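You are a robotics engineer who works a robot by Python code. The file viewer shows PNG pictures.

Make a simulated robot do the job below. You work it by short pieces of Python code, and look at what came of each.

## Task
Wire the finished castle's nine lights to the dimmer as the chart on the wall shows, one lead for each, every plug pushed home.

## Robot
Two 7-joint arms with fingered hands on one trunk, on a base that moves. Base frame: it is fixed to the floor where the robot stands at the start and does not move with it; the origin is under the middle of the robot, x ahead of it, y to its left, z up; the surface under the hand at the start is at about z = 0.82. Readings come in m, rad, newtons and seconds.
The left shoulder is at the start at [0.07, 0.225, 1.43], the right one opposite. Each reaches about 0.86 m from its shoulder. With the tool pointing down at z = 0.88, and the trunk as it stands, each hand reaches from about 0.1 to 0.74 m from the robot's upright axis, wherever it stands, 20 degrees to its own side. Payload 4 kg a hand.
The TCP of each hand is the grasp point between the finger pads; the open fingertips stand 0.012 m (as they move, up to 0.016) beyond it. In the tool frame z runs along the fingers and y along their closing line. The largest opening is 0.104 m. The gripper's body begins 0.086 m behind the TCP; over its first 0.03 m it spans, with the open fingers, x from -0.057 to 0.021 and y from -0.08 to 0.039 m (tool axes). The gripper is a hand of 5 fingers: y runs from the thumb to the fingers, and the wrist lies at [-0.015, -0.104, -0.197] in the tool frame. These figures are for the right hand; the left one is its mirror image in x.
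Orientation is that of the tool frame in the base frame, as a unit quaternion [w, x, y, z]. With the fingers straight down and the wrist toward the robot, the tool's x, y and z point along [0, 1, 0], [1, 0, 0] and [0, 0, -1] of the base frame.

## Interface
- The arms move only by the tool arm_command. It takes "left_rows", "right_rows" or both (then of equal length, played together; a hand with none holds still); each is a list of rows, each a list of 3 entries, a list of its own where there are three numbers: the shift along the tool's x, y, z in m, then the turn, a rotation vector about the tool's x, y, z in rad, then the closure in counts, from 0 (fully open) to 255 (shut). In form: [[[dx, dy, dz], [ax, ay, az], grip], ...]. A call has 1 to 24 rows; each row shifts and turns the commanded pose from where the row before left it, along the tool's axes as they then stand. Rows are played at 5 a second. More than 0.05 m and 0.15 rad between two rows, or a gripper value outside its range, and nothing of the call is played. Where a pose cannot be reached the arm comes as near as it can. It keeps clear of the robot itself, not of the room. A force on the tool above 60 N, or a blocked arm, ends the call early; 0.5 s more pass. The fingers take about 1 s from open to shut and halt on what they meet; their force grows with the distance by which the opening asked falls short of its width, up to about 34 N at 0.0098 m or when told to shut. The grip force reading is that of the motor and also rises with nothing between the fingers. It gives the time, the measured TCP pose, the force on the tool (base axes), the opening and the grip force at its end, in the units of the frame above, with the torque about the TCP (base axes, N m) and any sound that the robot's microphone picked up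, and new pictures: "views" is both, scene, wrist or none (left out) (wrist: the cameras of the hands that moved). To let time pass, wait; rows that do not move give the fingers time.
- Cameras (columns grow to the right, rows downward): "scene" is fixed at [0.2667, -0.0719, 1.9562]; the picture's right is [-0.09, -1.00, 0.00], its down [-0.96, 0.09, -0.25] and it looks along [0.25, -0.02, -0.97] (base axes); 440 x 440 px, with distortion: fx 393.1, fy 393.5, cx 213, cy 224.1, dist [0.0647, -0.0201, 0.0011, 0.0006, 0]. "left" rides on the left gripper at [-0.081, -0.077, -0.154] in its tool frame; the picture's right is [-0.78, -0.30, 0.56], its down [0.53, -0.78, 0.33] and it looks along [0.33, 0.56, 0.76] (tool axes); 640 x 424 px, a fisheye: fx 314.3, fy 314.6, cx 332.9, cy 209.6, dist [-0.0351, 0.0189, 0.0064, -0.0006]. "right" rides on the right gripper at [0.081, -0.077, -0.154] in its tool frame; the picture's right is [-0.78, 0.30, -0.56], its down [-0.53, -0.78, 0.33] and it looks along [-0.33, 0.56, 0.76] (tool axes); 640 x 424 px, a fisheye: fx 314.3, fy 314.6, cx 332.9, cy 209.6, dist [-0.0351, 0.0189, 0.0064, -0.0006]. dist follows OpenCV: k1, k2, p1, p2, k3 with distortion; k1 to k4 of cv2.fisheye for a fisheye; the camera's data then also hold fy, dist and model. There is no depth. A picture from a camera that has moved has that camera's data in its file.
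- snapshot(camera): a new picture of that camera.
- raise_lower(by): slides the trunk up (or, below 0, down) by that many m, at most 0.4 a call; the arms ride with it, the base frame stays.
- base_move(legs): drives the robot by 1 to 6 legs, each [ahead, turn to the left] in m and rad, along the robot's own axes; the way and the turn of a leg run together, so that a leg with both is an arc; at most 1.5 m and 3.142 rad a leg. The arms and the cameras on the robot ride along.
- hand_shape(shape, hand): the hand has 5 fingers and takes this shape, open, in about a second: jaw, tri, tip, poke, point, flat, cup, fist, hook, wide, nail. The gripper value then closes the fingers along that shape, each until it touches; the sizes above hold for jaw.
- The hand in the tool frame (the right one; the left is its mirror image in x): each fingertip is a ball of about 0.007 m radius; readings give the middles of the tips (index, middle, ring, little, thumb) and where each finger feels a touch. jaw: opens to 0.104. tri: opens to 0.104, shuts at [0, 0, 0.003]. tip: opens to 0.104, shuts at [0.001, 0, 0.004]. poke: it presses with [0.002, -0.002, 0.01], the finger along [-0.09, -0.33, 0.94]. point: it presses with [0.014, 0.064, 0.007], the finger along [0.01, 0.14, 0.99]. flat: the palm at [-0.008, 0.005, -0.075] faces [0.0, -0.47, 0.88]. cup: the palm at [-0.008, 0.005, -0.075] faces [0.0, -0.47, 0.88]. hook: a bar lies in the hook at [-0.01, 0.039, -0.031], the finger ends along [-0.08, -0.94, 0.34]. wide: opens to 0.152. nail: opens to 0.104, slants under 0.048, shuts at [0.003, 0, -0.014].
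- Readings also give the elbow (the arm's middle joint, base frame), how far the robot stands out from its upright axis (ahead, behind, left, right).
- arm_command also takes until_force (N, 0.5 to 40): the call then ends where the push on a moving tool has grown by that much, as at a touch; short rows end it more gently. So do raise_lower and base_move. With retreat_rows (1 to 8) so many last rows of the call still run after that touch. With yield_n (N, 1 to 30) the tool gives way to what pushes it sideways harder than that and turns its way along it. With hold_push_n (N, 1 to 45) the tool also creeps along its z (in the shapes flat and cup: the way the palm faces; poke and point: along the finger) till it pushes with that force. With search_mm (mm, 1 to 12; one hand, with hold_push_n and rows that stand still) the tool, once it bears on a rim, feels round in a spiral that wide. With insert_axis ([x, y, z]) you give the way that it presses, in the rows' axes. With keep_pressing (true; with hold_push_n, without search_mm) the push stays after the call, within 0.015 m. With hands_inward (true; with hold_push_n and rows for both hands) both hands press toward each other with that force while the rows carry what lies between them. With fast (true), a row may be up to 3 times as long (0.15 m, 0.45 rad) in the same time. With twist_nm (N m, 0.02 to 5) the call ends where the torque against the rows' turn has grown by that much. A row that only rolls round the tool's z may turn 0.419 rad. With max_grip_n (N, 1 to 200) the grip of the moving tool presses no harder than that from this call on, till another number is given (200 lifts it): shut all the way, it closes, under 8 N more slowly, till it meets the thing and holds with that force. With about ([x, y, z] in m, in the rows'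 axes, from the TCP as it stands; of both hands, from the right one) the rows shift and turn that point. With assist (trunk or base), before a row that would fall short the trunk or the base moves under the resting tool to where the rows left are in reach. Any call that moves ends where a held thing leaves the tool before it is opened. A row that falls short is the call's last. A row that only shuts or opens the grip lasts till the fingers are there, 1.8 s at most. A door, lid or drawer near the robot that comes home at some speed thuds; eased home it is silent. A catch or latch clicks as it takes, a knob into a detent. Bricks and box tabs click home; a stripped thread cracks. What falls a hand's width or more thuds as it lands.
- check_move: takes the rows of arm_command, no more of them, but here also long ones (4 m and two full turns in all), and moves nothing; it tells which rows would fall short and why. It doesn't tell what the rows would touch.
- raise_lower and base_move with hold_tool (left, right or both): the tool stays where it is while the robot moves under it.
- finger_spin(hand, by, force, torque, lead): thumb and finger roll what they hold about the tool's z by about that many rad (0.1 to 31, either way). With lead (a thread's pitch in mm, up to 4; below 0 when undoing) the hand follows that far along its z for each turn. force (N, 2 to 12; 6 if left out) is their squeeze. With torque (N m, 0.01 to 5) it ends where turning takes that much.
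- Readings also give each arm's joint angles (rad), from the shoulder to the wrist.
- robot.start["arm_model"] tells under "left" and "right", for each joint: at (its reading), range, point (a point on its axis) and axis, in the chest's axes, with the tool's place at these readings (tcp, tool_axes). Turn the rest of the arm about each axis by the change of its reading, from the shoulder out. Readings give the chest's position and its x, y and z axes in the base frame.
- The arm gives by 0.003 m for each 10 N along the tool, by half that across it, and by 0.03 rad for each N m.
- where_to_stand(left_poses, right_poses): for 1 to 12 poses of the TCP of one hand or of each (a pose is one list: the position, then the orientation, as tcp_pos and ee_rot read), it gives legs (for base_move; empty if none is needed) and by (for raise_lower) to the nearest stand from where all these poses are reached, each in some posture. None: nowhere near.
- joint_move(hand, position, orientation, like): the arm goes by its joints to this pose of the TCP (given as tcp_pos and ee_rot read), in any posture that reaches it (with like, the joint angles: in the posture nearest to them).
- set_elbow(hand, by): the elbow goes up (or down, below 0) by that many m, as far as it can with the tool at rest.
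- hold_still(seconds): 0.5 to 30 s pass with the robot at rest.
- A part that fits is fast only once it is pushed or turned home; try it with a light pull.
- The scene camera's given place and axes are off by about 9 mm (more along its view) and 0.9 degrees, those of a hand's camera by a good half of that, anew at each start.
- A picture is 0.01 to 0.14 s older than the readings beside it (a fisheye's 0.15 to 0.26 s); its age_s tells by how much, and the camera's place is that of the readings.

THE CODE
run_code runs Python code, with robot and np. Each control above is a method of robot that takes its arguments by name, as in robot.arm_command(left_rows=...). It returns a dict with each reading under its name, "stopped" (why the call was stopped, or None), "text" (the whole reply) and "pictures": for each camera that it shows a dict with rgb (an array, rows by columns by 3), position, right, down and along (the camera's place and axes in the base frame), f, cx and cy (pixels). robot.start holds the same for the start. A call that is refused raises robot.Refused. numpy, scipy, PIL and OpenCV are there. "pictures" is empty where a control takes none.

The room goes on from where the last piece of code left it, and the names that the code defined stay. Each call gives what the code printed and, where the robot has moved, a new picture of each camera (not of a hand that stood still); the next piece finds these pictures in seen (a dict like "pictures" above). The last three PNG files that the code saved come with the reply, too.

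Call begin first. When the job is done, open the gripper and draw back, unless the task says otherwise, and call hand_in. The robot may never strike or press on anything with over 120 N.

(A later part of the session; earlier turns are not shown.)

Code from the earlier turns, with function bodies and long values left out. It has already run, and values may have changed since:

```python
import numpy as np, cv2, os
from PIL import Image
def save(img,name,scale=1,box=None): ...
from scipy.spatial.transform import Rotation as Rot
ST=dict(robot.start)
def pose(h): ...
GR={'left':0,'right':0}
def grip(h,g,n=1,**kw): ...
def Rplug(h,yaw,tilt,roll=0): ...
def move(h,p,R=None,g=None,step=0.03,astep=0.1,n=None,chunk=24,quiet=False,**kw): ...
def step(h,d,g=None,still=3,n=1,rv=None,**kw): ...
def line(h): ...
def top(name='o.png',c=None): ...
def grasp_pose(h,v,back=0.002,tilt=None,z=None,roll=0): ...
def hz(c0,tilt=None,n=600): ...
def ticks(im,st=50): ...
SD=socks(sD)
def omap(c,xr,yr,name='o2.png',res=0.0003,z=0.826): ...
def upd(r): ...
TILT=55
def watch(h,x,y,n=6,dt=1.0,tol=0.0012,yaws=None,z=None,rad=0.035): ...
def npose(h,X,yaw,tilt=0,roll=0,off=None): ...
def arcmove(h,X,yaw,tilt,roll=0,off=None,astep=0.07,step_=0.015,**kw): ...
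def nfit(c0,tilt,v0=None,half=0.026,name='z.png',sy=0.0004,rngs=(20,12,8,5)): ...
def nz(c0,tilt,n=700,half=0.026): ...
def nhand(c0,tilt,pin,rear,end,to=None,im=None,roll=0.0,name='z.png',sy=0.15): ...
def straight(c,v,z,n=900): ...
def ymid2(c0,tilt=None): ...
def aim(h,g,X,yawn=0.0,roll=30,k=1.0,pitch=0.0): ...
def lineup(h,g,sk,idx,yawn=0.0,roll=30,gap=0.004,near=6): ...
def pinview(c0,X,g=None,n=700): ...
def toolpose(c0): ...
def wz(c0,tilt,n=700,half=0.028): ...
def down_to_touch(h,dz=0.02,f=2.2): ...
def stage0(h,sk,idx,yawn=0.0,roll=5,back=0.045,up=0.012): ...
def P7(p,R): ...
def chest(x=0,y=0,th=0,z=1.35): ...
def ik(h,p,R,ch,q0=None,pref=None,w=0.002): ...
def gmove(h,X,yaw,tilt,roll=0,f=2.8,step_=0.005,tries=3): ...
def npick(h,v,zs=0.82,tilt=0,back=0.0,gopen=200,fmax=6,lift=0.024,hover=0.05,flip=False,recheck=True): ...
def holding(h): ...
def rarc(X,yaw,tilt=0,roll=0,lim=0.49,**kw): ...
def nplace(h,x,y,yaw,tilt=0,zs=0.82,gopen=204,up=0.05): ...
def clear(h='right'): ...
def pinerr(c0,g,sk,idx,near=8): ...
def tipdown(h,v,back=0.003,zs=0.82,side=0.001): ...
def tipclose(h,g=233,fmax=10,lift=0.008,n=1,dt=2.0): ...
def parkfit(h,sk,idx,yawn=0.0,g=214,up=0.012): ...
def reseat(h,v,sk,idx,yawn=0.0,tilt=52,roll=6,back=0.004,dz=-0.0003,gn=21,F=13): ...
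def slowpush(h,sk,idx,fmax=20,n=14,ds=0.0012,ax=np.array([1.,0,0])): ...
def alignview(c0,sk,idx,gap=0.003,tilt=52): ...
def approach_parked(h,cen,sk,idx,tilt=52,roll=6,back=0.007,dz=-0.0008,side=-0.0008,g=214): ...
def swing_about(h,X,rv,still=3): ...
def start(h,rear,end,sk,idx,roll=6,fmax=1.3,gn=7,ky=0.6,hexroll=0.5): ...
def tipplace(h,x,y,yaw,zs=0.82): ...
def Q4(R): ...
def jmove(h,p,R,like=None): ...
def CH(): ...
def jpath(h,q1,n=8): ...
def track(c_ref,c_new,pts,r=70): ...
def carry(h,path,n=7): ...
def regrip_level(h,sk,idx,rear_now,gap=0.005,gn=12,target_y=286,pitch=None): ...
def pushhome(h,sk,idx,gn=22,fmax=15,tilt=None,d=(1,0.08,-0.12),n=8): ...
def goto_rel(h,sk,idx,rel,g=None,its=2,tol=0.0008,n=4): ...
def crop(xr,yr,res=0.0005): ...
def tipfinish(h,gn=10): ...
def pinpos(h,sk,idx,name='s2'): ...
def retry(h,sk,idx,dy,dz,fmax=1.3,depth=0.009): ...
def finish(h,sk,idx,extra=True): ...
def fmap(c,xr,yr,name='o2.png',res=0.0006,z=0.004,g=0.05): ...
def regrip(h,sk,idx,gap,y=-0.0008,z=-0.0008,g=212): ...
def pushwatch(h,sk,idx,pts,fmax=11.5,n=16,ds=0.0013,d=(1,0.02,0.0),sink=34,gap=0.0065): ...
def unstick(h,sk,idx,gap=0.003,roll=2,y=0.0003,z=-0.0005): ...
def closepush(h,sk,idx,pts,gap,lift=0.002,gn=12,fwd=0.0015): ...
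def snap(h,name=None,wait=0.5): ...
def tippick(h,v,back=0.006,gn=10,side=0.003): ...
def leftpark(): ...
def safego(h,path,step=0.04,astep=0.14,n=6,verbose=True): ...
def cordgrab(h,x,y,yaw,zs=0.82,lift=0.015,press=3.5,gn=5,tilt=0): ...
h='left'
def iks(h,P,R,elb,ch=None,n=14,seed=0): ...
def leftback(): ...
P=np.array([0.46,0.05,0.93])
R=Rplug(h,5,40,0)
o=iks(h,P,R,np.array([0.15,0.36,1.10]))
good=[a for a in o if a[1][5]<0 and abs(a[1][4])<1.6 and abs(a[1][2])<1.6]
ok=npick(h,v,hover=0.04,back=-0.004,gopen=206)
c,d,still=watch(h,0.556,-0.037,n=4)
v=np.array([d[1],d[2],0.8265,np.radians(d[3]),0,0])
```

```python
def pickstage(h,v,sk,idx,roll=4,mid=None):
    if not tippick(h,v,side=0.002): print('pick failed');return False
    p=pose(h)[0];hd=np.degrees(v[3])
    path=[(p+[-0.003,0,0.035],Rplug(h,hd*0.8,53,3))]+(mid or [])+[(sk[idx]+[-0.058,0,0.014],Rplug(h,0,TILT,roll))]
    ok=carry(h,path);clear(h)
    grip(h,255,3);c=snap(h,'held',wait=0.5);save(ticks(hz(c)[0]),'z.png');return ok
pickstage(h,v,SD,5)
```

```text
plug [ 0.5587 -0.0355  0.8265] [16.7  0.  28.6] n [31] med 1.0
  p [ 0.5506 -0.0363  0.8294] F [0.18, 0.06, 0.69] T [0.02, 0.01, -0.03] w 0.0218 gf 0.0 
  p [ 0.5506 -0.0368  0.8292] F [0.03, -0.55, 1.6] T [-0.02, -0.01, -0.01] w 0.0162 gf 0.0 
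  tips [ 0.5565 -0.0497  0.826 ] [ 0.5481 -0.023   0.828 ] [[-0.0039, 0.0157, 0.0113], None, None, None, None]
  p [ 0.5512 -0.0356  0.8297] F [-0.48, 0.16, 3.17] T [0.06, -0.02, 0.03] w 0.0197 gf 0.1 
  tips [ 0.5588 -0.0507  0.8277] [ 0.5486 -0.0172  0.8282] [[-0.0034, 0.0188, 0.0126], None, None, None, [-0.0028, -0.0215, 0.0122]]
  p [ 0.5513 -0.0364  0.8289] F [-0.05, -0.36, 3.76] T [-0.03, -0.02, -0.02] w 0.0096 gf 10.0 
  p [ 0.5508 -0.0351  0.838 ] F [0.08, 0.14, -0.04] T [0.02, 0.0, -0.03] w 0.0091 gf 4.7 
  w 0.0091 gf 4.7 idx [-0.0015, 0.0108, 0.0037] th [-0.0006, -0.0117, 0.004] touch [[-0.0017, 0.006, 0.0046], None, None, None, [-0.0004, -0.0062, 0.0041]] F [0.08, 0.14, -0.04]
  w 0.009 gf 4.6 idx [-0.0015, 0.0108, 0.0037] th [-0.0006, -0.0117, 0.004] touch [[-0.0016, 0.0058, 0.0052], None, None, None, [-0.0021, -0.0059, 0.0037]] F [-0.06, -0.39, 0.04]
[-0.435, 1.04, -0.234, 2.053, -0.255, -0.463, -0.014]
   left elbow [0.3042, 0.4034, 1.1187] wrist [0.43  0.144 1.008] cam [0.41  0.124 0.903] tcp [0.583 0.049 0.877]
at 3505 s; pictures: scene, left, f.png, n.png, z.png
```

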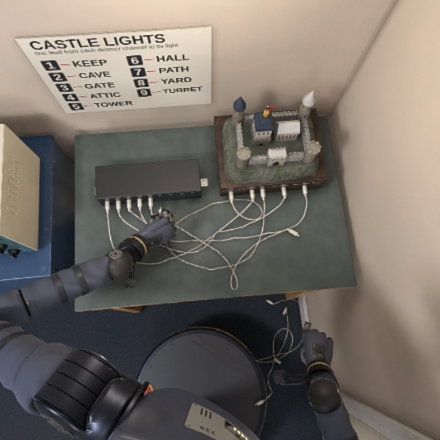

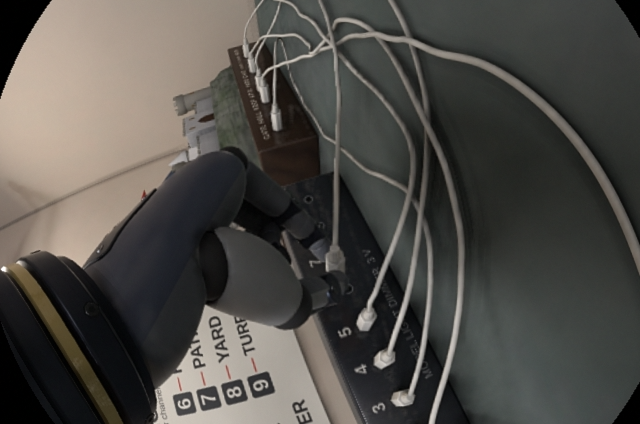

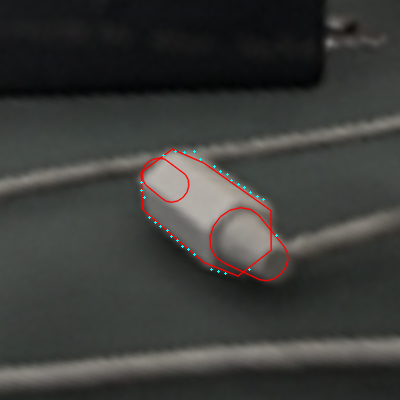

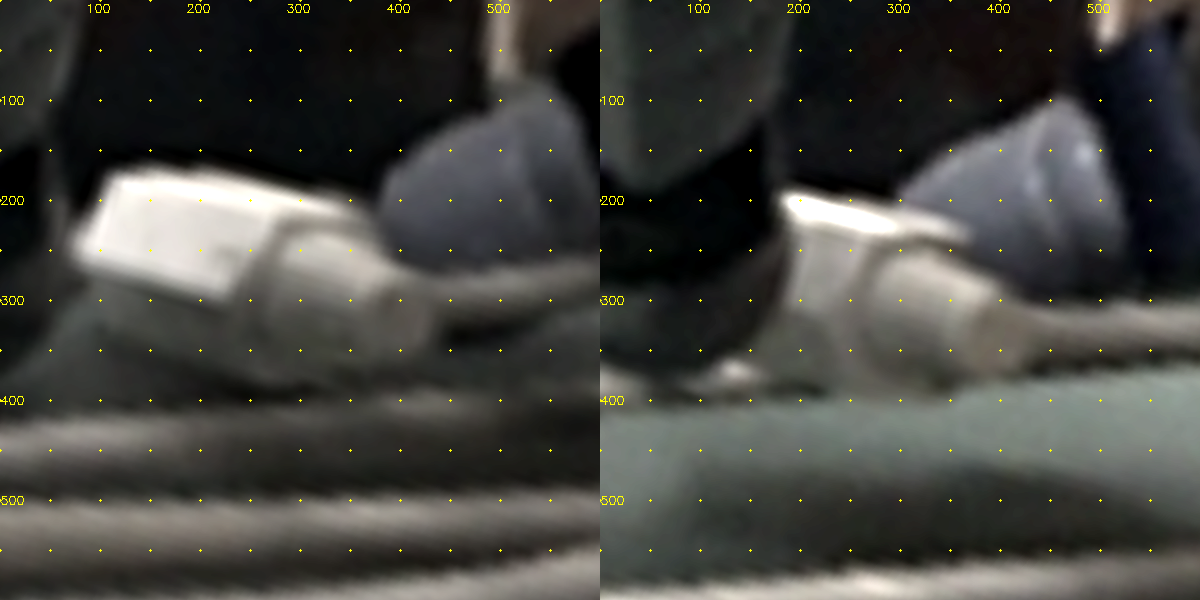

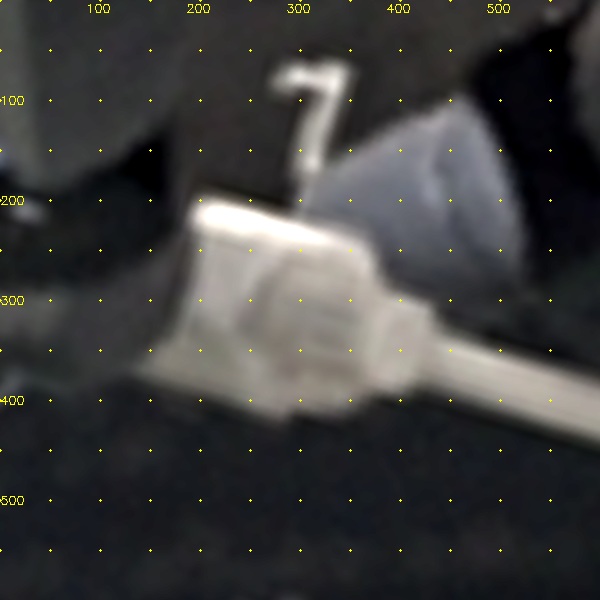

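```python
def parkit(h,sk,idx,rear,end,roll=4,gn=8,fmax=4.6,hexroll=0.5,ky=0.7,y=-0.0008,z=0.0002):
    res=start(h,rear,end,sk,idx,roll=roll,gn=gn,hexroll=hexroll,ky=ky);q,c=pinpos(h,sk,idx);print(res,(q*1000).round(1))
    if res=='lost' or q[0]<0.0024: print('not in');return False
    save(np.array(Image.open('z.png')),'f.png')
    ok=pushwatch(h,sk,idx,[rear,end],fmax=fmax,sink=30,d=(1,0.05,-0.05))
    if ok: finish(h,sk,idx);return 'home'
    if holding(h): regrip(h,sk,idx,0.0045,y=y,z=z);return 'parked'
    return 'slipped'
print(parkit(h,SD,5,(315,322),(398,342),hexroll=0.9))
```

```text
track [(-10, -4, 0.9), (-22, -5, 0.97)]
centre [ 6.4 -0.1 -4.1] yaw,pitch [-2.6 -1. ] pin [27.7 -1.1 -4.5] axis above tips -1.8, centre ahead of tips 4.1
  track [(12, 13, 0.94), (16, 11, 0.94)]
centre [ 5.4 -0.2 -4.9] yaw,pitch [-1.5 -1.8] pin [26.6 -0.7 -5.6] axis above tips -2.2, centre ahead of tips 3.0
  err mm [ 3.8 -0.3  2.5]
  err mm [0.1 0.4 0.3]
  p [0.6124 0.0484 0.867 ] F [-0.12, -0.06, -0.08] T [0.01, 0.0, 0.03] w 0.007 gf 3.4 
  p [0.6147 0.0482 0.8669] F [-0.2, 0.33, 0.26] T [0.0, 0.01, -0.02] w 0.007 gf 3.8 
  p [0.6159 0.047  0.8675] F [0.0, 0.11, 0.29] T [-0.02, 0.0, -0.01] w 0.007 gf 3.8 
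  p [0.6165 0.0499 0.8672] F [-0.82, -0.55, 0.06] T [0.0, 0.01, 0.0] w 0.007 gf 3.9 
  p [0.6178 0.0467 0.8671] F [-1.99, -0.29, 0.05] T [-0.01, 0.0, -0.04] w 0.0084 gf 4.2 
force pin past first touch (mm) [4.6 0.6 0.7]
  ideal rear,end [[299.0, 353.0], [372.0, 376.0]] TCP-socket [-22.1  -0.8   6.1]
force [ 4.8 -0.4  0.9]
  ideal rear,end [[323.0, 363.0], [399.0, 387.0]] TCP-socket [-21.8  -0.9   6.2]
  p [0.6198 0.0471 0.8664] F [-2.69, -0.42, -0.18] T [0.01, 0.0, -0.01] w 0.0069 gf 8.0 
  track [(7, 17, 0.83), (11, 19, 0.97)]
  p [0.6197 0.0478 0.8665] F [-3.03, -0.6, 0.45] T [0.04, 0.02, -0.05] w 0.0075 gf 8.0 
  track [(8, 23, 0.86), (8, 29, 0.97)]
  p [0.6195 0.048  0.8683] F [-3.37, -1.16, 0.56] T [0.0, 0.0, 0.0] w 0.008 gf 7.9 
  track [(11, 31, 0.84), (10, 33, 0.81)]
  p [0.6242 0.0481 0.8678] F [-0.79, -0.27, 0.79] T [0.0, -0.01, 0.01] w 0.0 gf 5.4 stopped in row 3 (left hand): the held thing left the tool; the commanded pose is now the measured one
  ideal rear,end [[359.0, 362.0], [438.0, 386.0]] TCP-socket [-15.2  -0.8   5.5]
snap False
slipped
at 3530 s; pictures: scene, left, z.png, f.png, n.png
```

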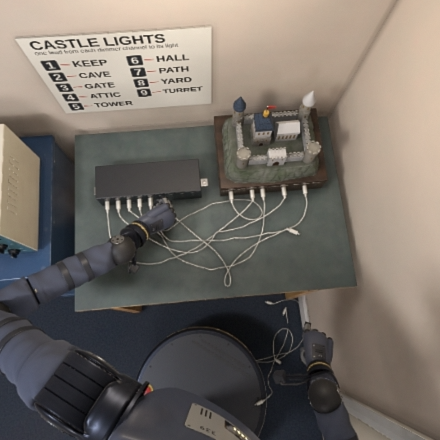

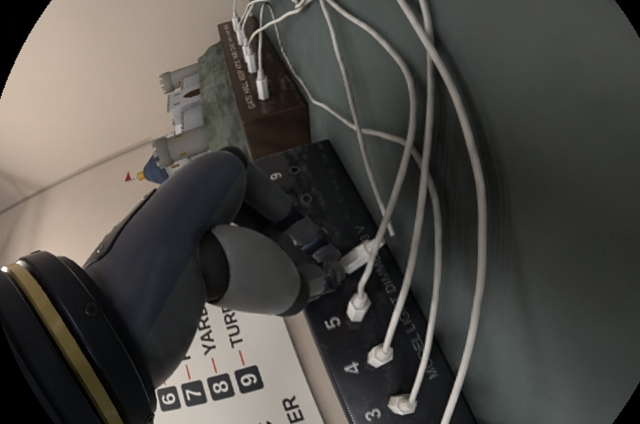

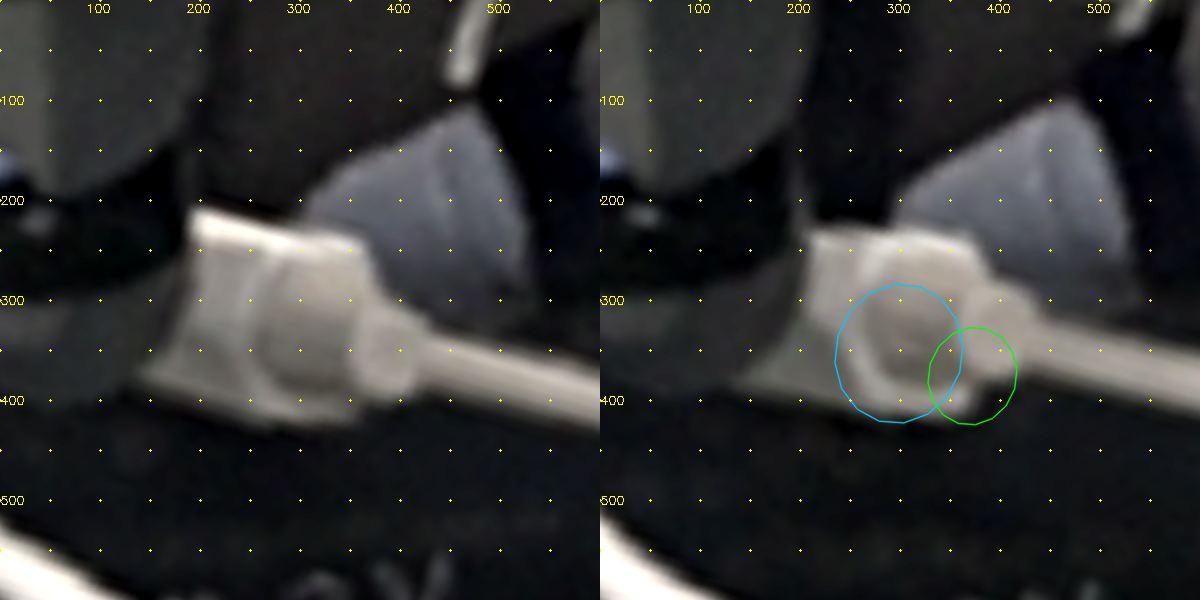

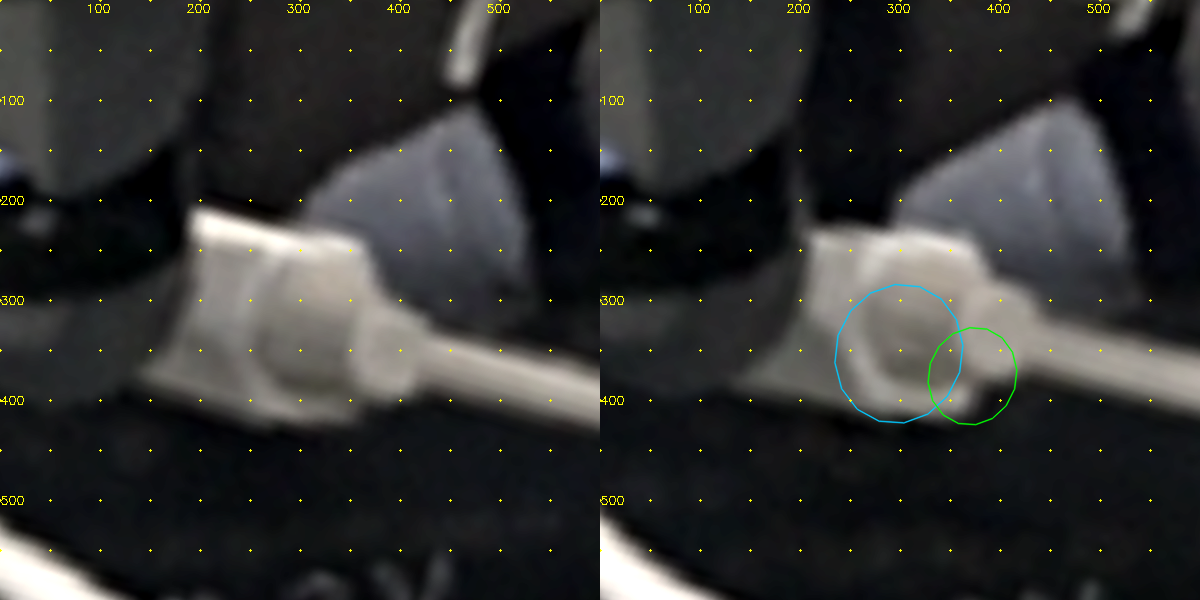

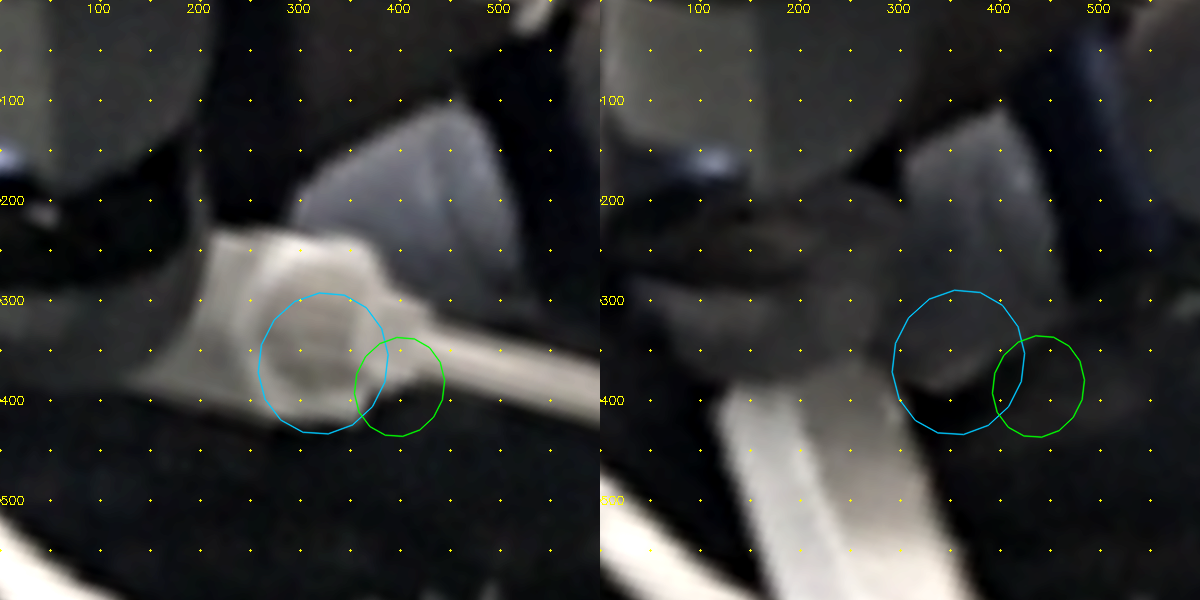

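```python
step(h,[-0.008,0,0.004],n=3,still=2)
move(h,pose(h)[0]+[-0.035,0,0.02],step=0.01,quiet=True)
move(h,[0.55,0.02,0.91],Rplug(h,0,40,5),g=206,step=0.02,quiet=True)
c=snap(h,'N1',wait=1.5);omap(c,(0.46,0.65),(-0.14,0.1),res=0.0003,z=0.823)
```

```text
at 3539 s; pictures: scene, left, o2.png
```

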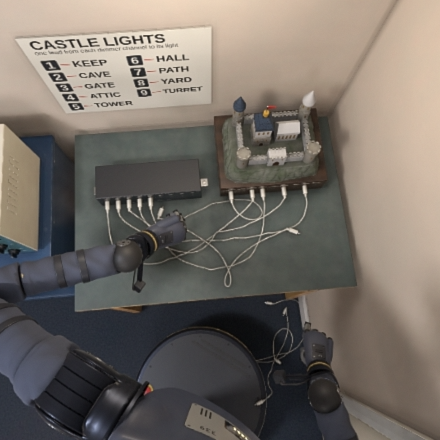

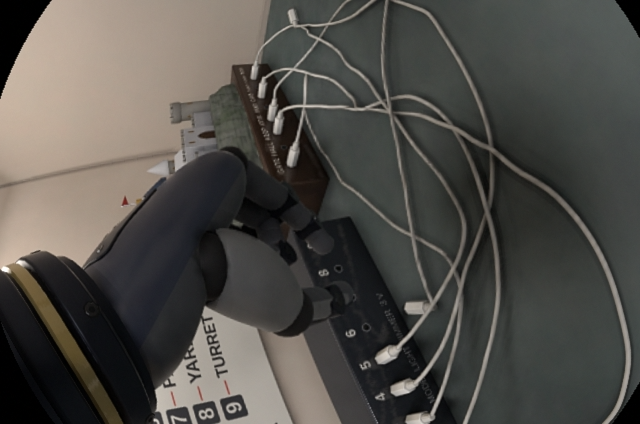

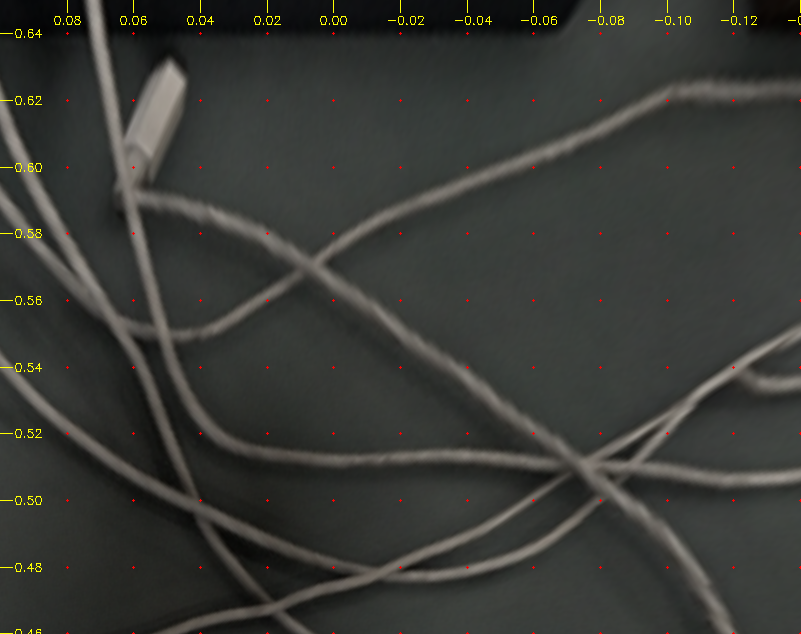

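```python
move(h,[0.535,-0.02,0.90],Rplug(h,50,0,0),step=0.025,astep=0.13,quiet=True)
upd(robot.hand_shape(shape='nail',hand=h))
cordgrab(h,0.547,-0.0245,54,lift=0.03)
gmove(h,[0.515,-0.10,0.885],45,0,step_=0.008)
gmove(h,[0.48,-0.10,0.85],30,0,step_=0.006)
gmove(h,[0.455,-0.09,0.834],20,0,step_=0.005)
save(crop((0.36,0.66),(-0.25,0.1)),'o.png')
```

```text
p [ 0.5491 -0.0225  0.8142] F [-0.41, 0.22, 1.73] T [-0.02, -0.02, -0.01] w 0.0165 gf 0.1 
  touch [[-0.0056, 0.0115, -0.0071], None, None, None, None]
[ 0.5606 -0.0339  0.8262] [ 0.5366 -0.0147  0.8272]
  w 0.0001 gf 5.2 idx [-0.004, 0.0045, -0.0131] th [-0.0018, -0.0075, -0.0148] touch [[-0.0076, 0.0091, -0.0055], None, None, None, None] F [1.28, -0.63, 4.24]
  w 0.0001 gf 4.8 idx [-0.004, 0.0045, -0.0131] th [-0.0027, -0.0072, -0.014] touch None F [0.39, 0.26, 0.15]
at 3566 s; pictures: scene, left, n.png, o.png
```

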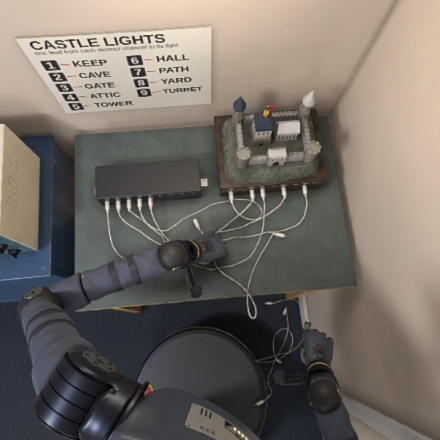

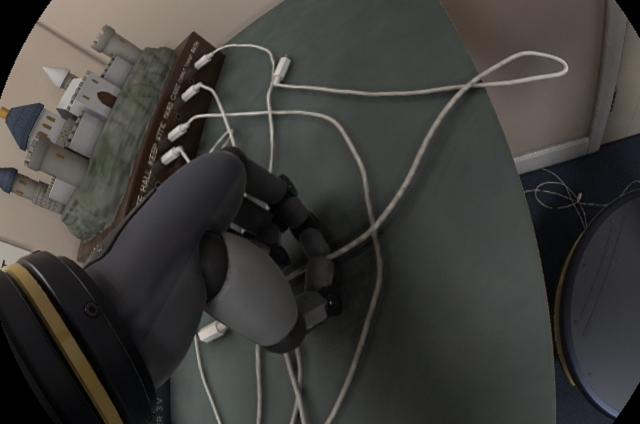

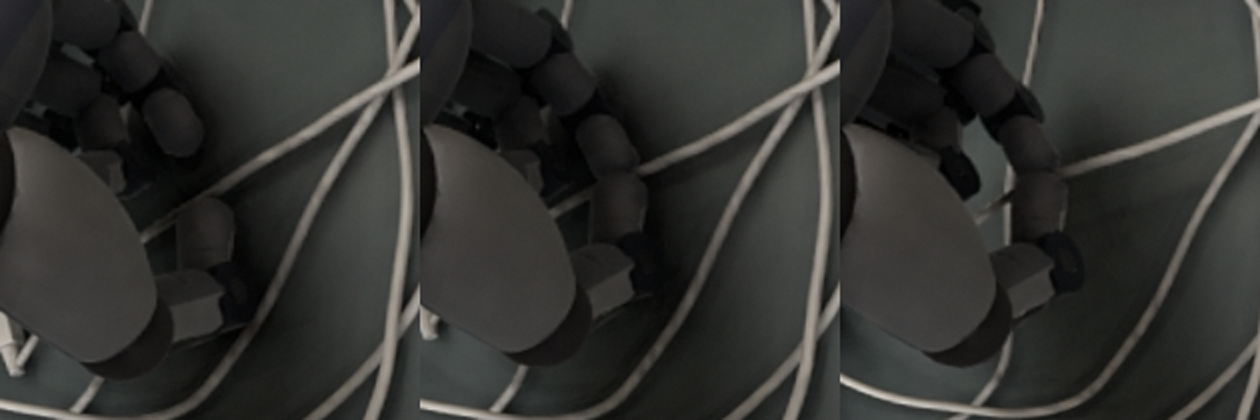

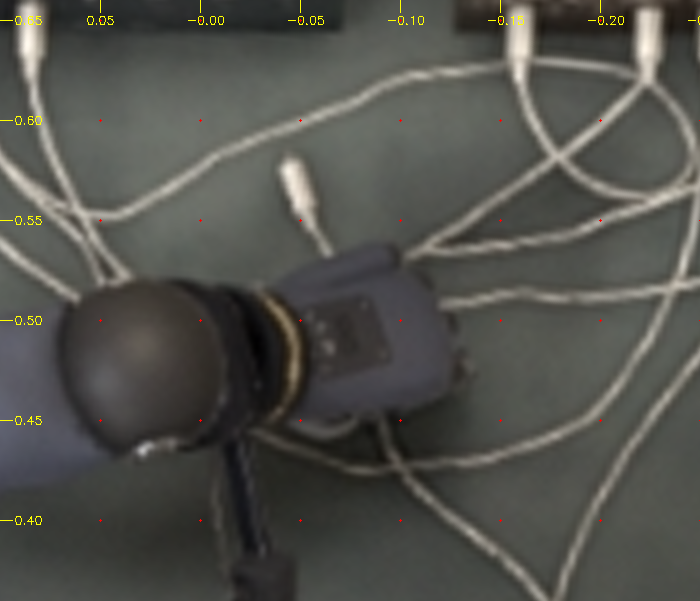

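```python
grip(h,205,2);upd(robot.hold_still(seconds=0.5))
move(h,pose(h)[0]+[0,0,0.06],step=0.015,quiet=True)
upd(robot.hand_shape(shape='tip',hand=h));GR[h]=206
move(h,[0.525,-0.05,0.90],Rplug(h,10,35,10),g=206,step=0.025,astep=0.13,quiet=True)
c,d,still=watch(h,0.565,-0.048,n=3)
v=np.array([d[1],d[2],0.8265,np.radians(d[3]),0,0])
if d[0]>0.75 and -45<d[3]<35: pickstage(h,v,SD,5)
else: omap(c,(0.48,0.62),(-0.11,0.04),res=0.0003)
```

```text
t 3576 match 0.84 0.5715 -0.0485 6
  t 3578 match 0.85 0.5720 -0.0495 6
plug [ 0.573  -0.0537  0.8265] [ 6.2  0.  28.6] n [34] med 0.31
  p [ 0.5659 -0.0523  0.8302] F [-0.03, 0.07, 0.04] T [-0.02, 0.01, 0.04] w 0.0184 gf 0.1 
  p [ 0.5651 -0.0526  0.8303] F [0.02, 0.2, 0.21] T [-0.02, -0.04, -0.02] w 0.0209 gf 0.0 
  p [ 0.565  -0.0528  0.83  ] F [0.28, 0.31, 1.65] T [0.0, -0.04, -0.01] w 0.0221 gf 0.1 
  tips [ 0.5706 -0.0693  0.8278] [ 0.5644 -0.0351  0.8292] [[-0.0034, 0.0185, 0.012], None, None, None, [-0.0028, -0.0204, 0.0111]]
  p [ 0.5642 -0.0534  0.8296] F [-0.18, 0.35, 3.05] T [0.04, -0.05, 0.0] w 0.0192 gf 0.0 
  tips [ 0.5698 -0.0699  0.8274] [ 0.5651 -0.0355  0.8276] [None, None, None, None, [-0.0026, -0.0215, 0.0124]]
  p [ 0.5638 -0.0537  0.8298] F [-0.13, 0.35, 3.98] T [-0.05, -0.01, 0.01] w 0.0115 gf 9.5 
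  p [ 0.5656 -0.0523  0.8381] F [0.01, 0.18, -0.38] T [0.05, -0.04, -0.01] w 0.009 gf 4.6 
  w 0.009 gf 4.6 idx [-0.001, 0.011, 0.0035] th [-0.0011, -0.0122, 0.0028] touch [[-0.0006, 0.0063, 0.0028], None, None, None, [-0.0005, -0.0065, 0.0029]] F [0.01, 0.18, -0.38]
  w 0.0091 gf 4.7 idx [-0.001, 0.011, 0.0035] th [0.0002, -0.0112, 0.0035] touch [[-0.0004, 0.0058, 0.0042], None, None, None, [-0.0012, -0.006, 0.0029]] F [0.27, 0.09, -0.12]
[-0.305, 1.201, -0.463, 2.053, -0.459, -0.52, 0.333]
   left elbow [0.3467, 0.4059, 1.1559] wrist [0.43  0.144 1.007] cam [0.41  0.124 0.903] tcp [0.582 0.048 0.874]
at 3601 s; pictures: scene, left, f.png, n.png, z.png
```

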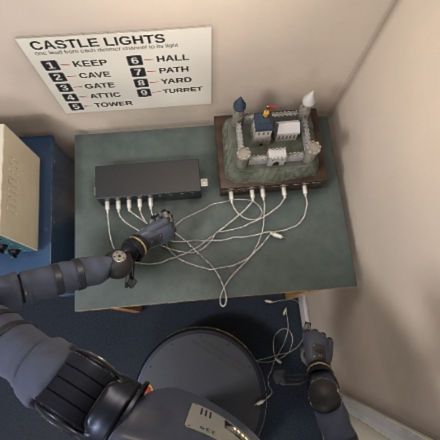

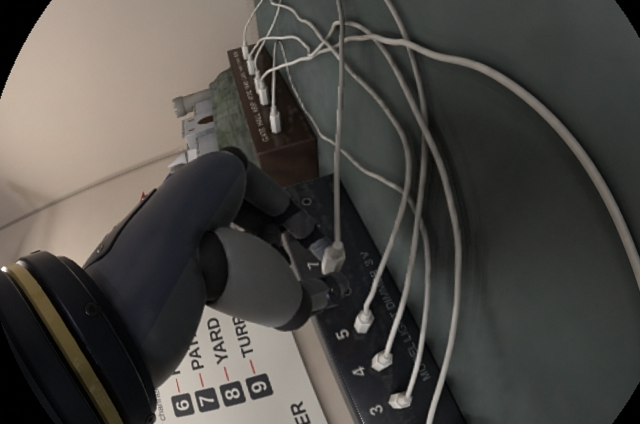

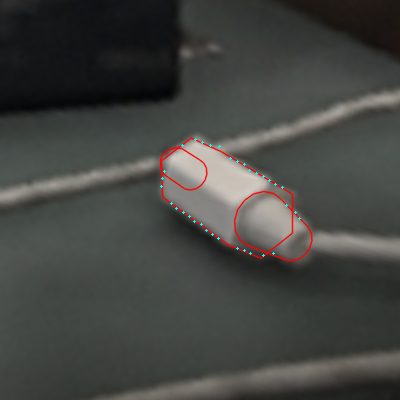

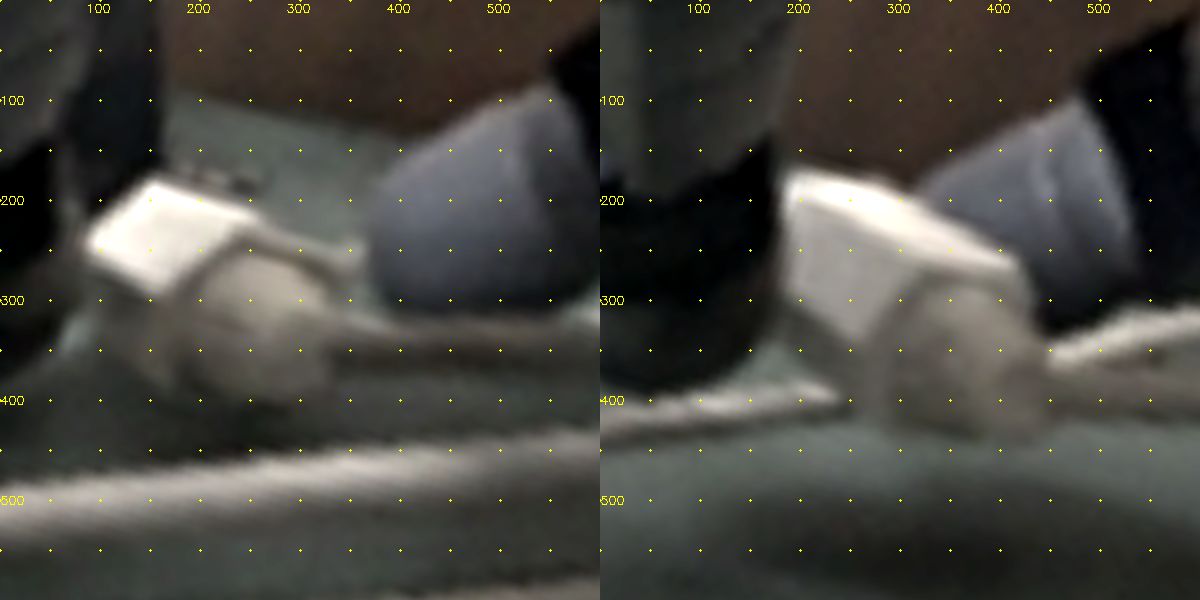

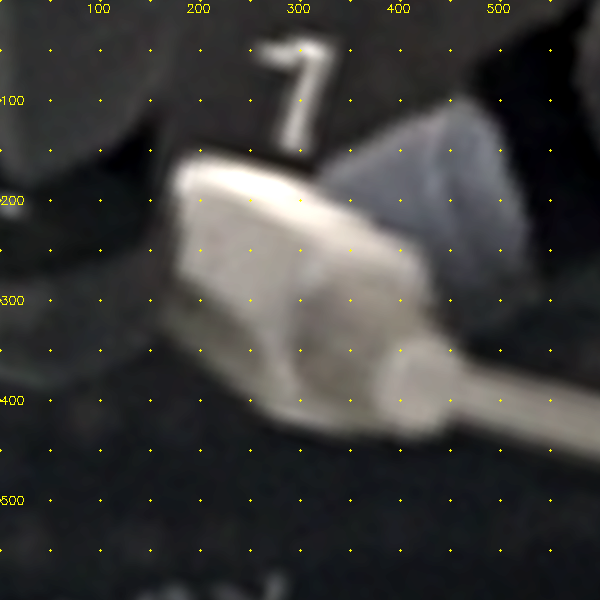

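```python
res=start(h,(355,342),(417,386),SD,5,roll=4,gn=10,hexroll=0.8,ky=0.7);q,c=pinpos(h,SD,5);print(res,(q*1000).round(1))
```

```text
track [(-3, 8, 0.97), (-2, 9, 0.99)]
centre [-2.3  0.6 -3.4] yaw,pitch [-5.6  5.9] pin [18.8 -1.4 -1.2] axis above tips -0.7, centre ahead of tips -4.7
  track [(27, -1, 0.91), (32, -3, 0.98)]
centre [-5.4  0.9 -3. ] yaw,pitch [-4.3  5.2] pin [15.7 -0.7 -1.1] axis above tips -0.2, centre ahead of tips -7.9
  err mm [ 5.4 -0.9  0. ]
  err mm [ 0.4 -0.1  0. ]
  p [0.6246 0.0456 0.8649] F [-0.03, -0.24, 0.4] T [0.0, 0.01, 0.04] w 0.0101 gf 4.3 
  p [0.6246 0.0486 0.8641] F [-0.23, -0.04, -0.25] T [0.01, -0.01, 0.01] w 0.0101 gf 4.4 
  p [0.6274 0.0464 0.8635] F [-0.53, -0.17, -0.66] T [-0.02, 0.02, 0.02] w 0.0099 gf 3.9 
  p [0.627  0.0475 0.865 ] F [-1.12, -0.16, -0.35] T [0.0, 0.0, 0.03] w 0.0084 gf 4.4 
  p [0.6289 0.0466 0.8636] F [-2.77, -0.07, -0.34] T [0.01, -0.01, -0.02] w 0.0083 gf 10.3 
force pin past first touch (mm) [ 5.2 -1.  -0.3]
  ideal rear,end [[339.0, 345.0], [413.0, 388.0]] TCP-socket [-10.3  -2.5   2.2]
force [ 5.4 -1.9 -0.2]
at 3618 s; pictures: scene, left, f.png, z.png
```

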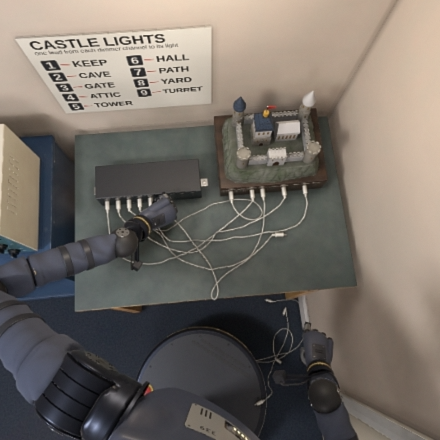

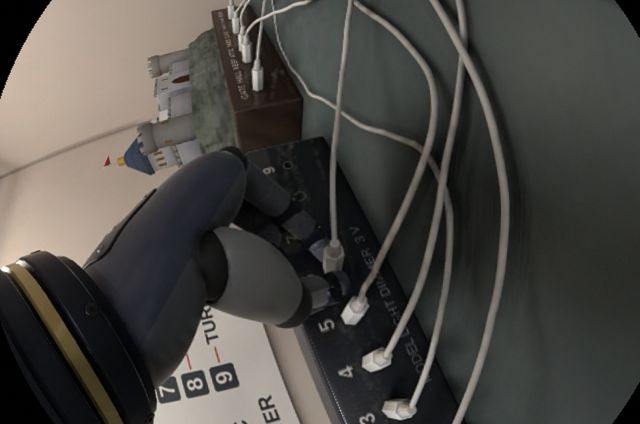

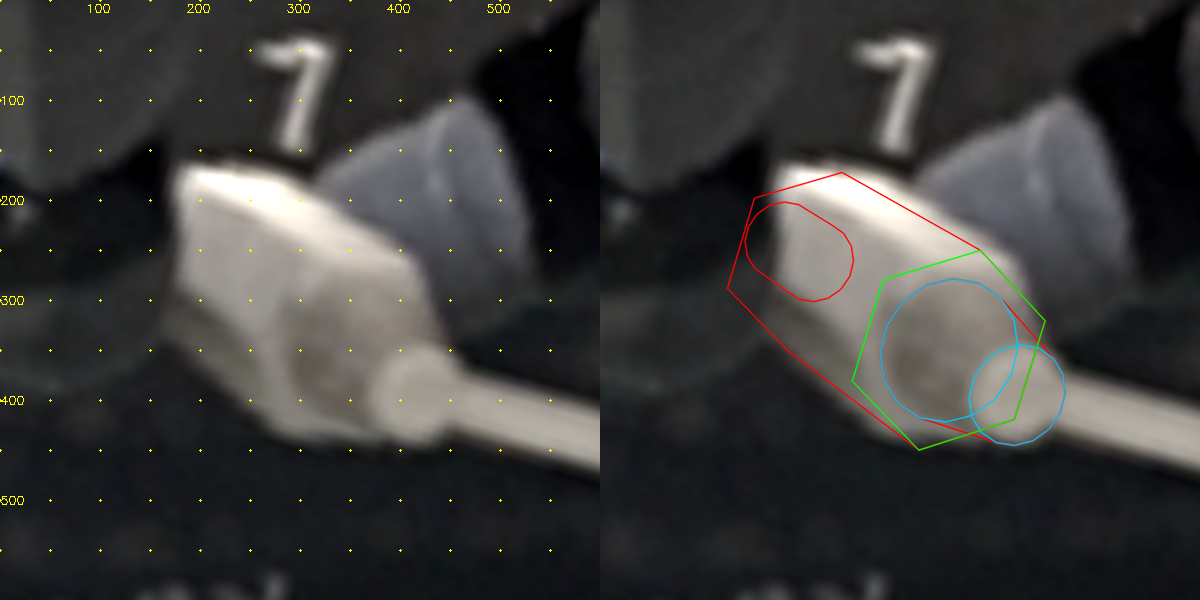

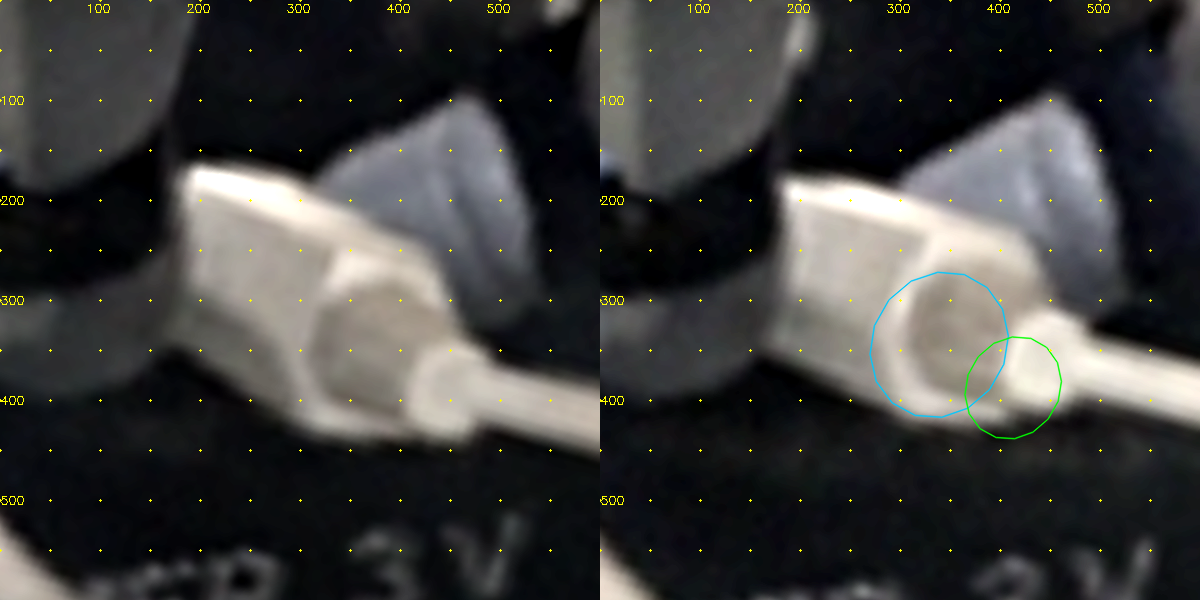

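```python
def regrip(h,sk,idx,gap,y=-0.0008,z=0.0,g=212,roll=4):
    f=-ST[h+'_mean force'][0] if h+'_mean force' in ST else 0
    step(h,[-max(0,f-0.8)*0.0006,0,0],still=2);line(h)
    step(h,[0,0,0],g=g,still=3)
    p,R=pose(h);R1=Rplug(h,0,TILT,roll)
    if np.linalg.norm(Rot.from_matrix(R.T@R1).as_rotvec())>0.04:
        move(h,sk[idx]+[-(gap+0.0216),y,z+0.001],R1,step=0.004,astep=0.04,quiet=True)
    c=goto_rel(h,sk,idx,[-(gap+0.0216),y,z]);im=alignview(c,sk,idx,gap,TILT);save(im,'z.png');return im
im=regrip(h,SD,5,0.0055,z=-0.0005)
```

```text
p [0.6286 0.0466 0.8638] F [-1.38, 0.27, -0.32] T [-0.02, -0.01, -0.02] w 0.0079 gf 4.8 
no rings
  p [0.6123 0.0486 0.8613] F [0.02, -0.3, 0.04] T [-0.02, -0.02, -0.03] w 0.0181 gf 0.1 
no rings
no rings
  ideal rear,end [[285.0, 252.0], [363.0, 270.0]] TCP-socket [-26.5  -0.6   0.2]
at 3628 s; pictures: scene, left, z.png
```

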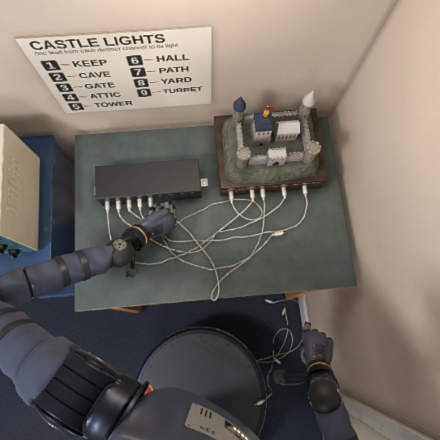

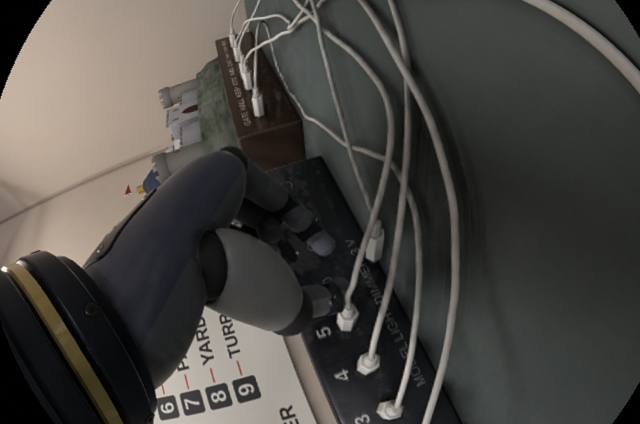

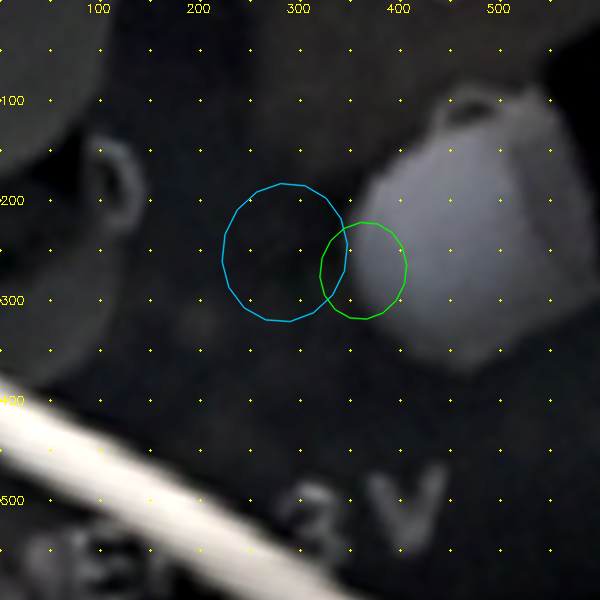

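```python
move(h,pose(h)[0]+[-0.035,0,0.025],step=0.01,quiet=True)
move(h,[0.55,0.02,0.91],Rplug(h,0,40,5),g=206,step=0.02,quiet=True)
c=snap(h,'N1',wait=1.5);omap(c,(0.46,0.65),(-0.14,0.1),res=0.0003,z=0.823);top()
```

```text
at 3636 s; pictures: scene, left, o2.png, o.png
```

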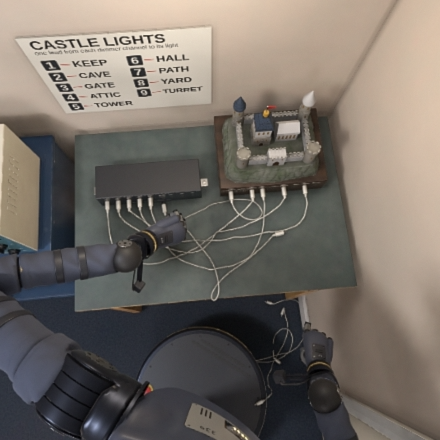

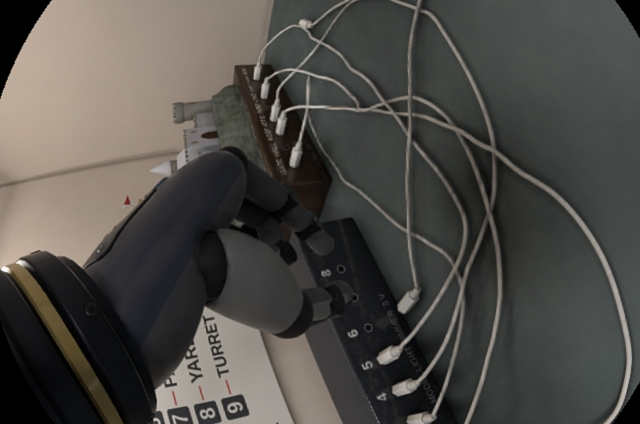

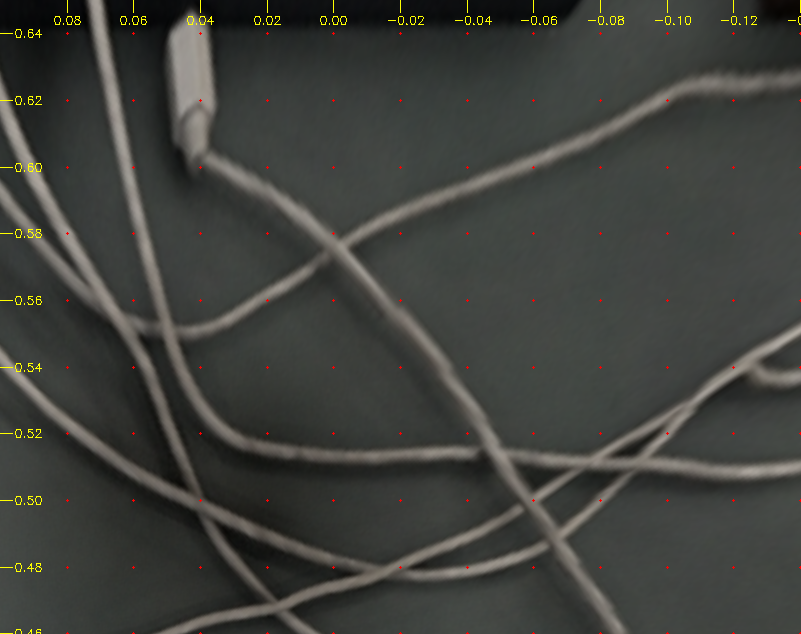

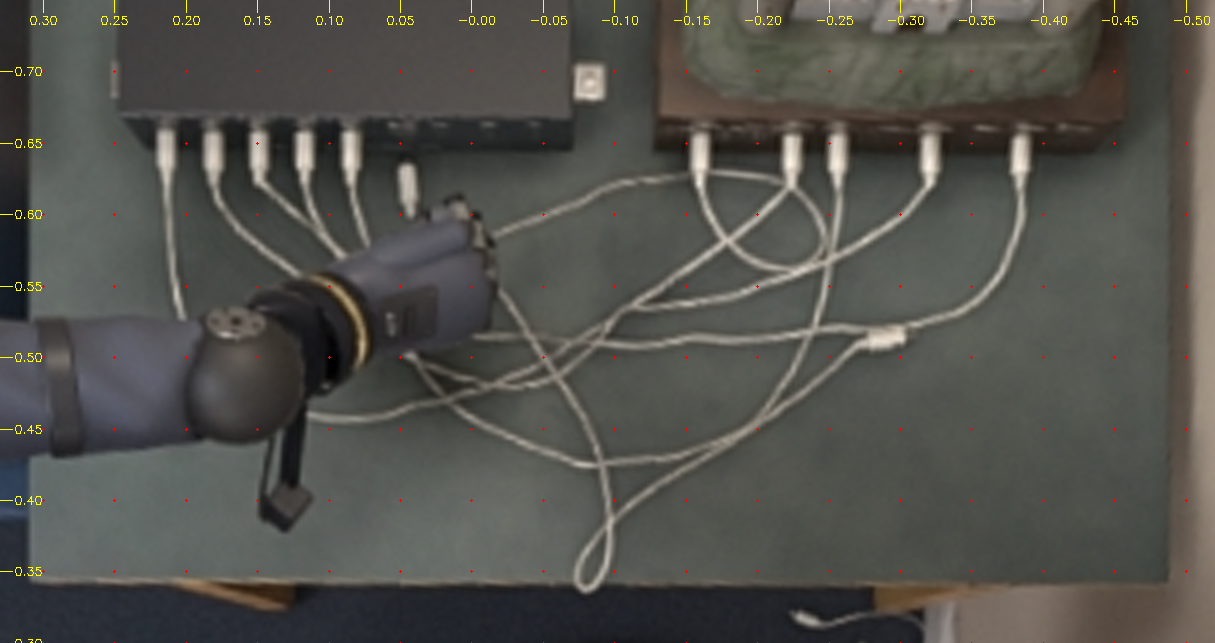

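```python
move(h,[0.535,-0.02,0.90],Rplug(h,38,0,0),step=0.025,astep=0.13,quiet=True)
upd(robot.hand_shape(shape='nail',hand=h))
cordgrab(h,0.549,-0.0255,38,lift=0.03)
gmove(h,[0.525,-0.085,0.895],35,0,step_=0.008)
gmove(h,[0.495,-0.085,0.855],25,0,step_=0.006)
gmove(h,[0.465,-0.072,0.834],10,0,step_=0.005)
im=crop((0.32,0.66),(-0.33,0.1))
grip(h,205,2);upd(robot.hold_still(seconds=0.5))
move(h,pose(h)[0]+[0,0,0.06],step=0.015,quiet=True)
upd(robot.hand_shape(shape='tip',hand=h));GR[h]=206
move(h,[0.525,-0.05,0.90],Rplug(h,5,35,10),g=206,step=0.025,astep=0.13,quiet=True)
c,d,still=watch(h,0.56,-0.045,n=6,tol=0.0007)
v=np.array([d[1],d[2],0.8265,np.radians(d[3]),0,0])
omap(c,(0.48,0.62),(-0.12,0.03),res=0.0003);save(im,'o.png')
```

```text
p [ 0.552  -0.0253  0.8155] F [-0.35, -0.13, 1.39] T [0.01, 0.0, 0.01] w 0.0155 gf 0.0 
  touch None
[ 0.5601 -0.0388  0.8275] [ 0.5423 -0.0136  0.8289]
  w 0.0 gf 4.6 idx [-0.0039, 0.0029, -0.0141] th [-0.0025, -0.0078, -0.0146] touch None F [-1.39, 1.54, 3.81]
  w 0.0 gf 5.2 idx [-0.0048, 0.0014, -0.0131] th [-0.0029, -0.0069, -0.0158] touch None F [-0.06, -0.24, -0.25]
  t 3674 match 0.47 0.5950 -0.0520 108
  t 3676 match 0.48 0.5955 -0.0525 108
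  t 3678 match 0.48 0.5975 -0.0570 108
  t 3680 match 0.49 0.5970 -0.0565 108
  t 3681 match 0.49 0.5970 -0.0560 108
at 3682 s; pictures: scene, left, n.png, o2.png, o.png
```

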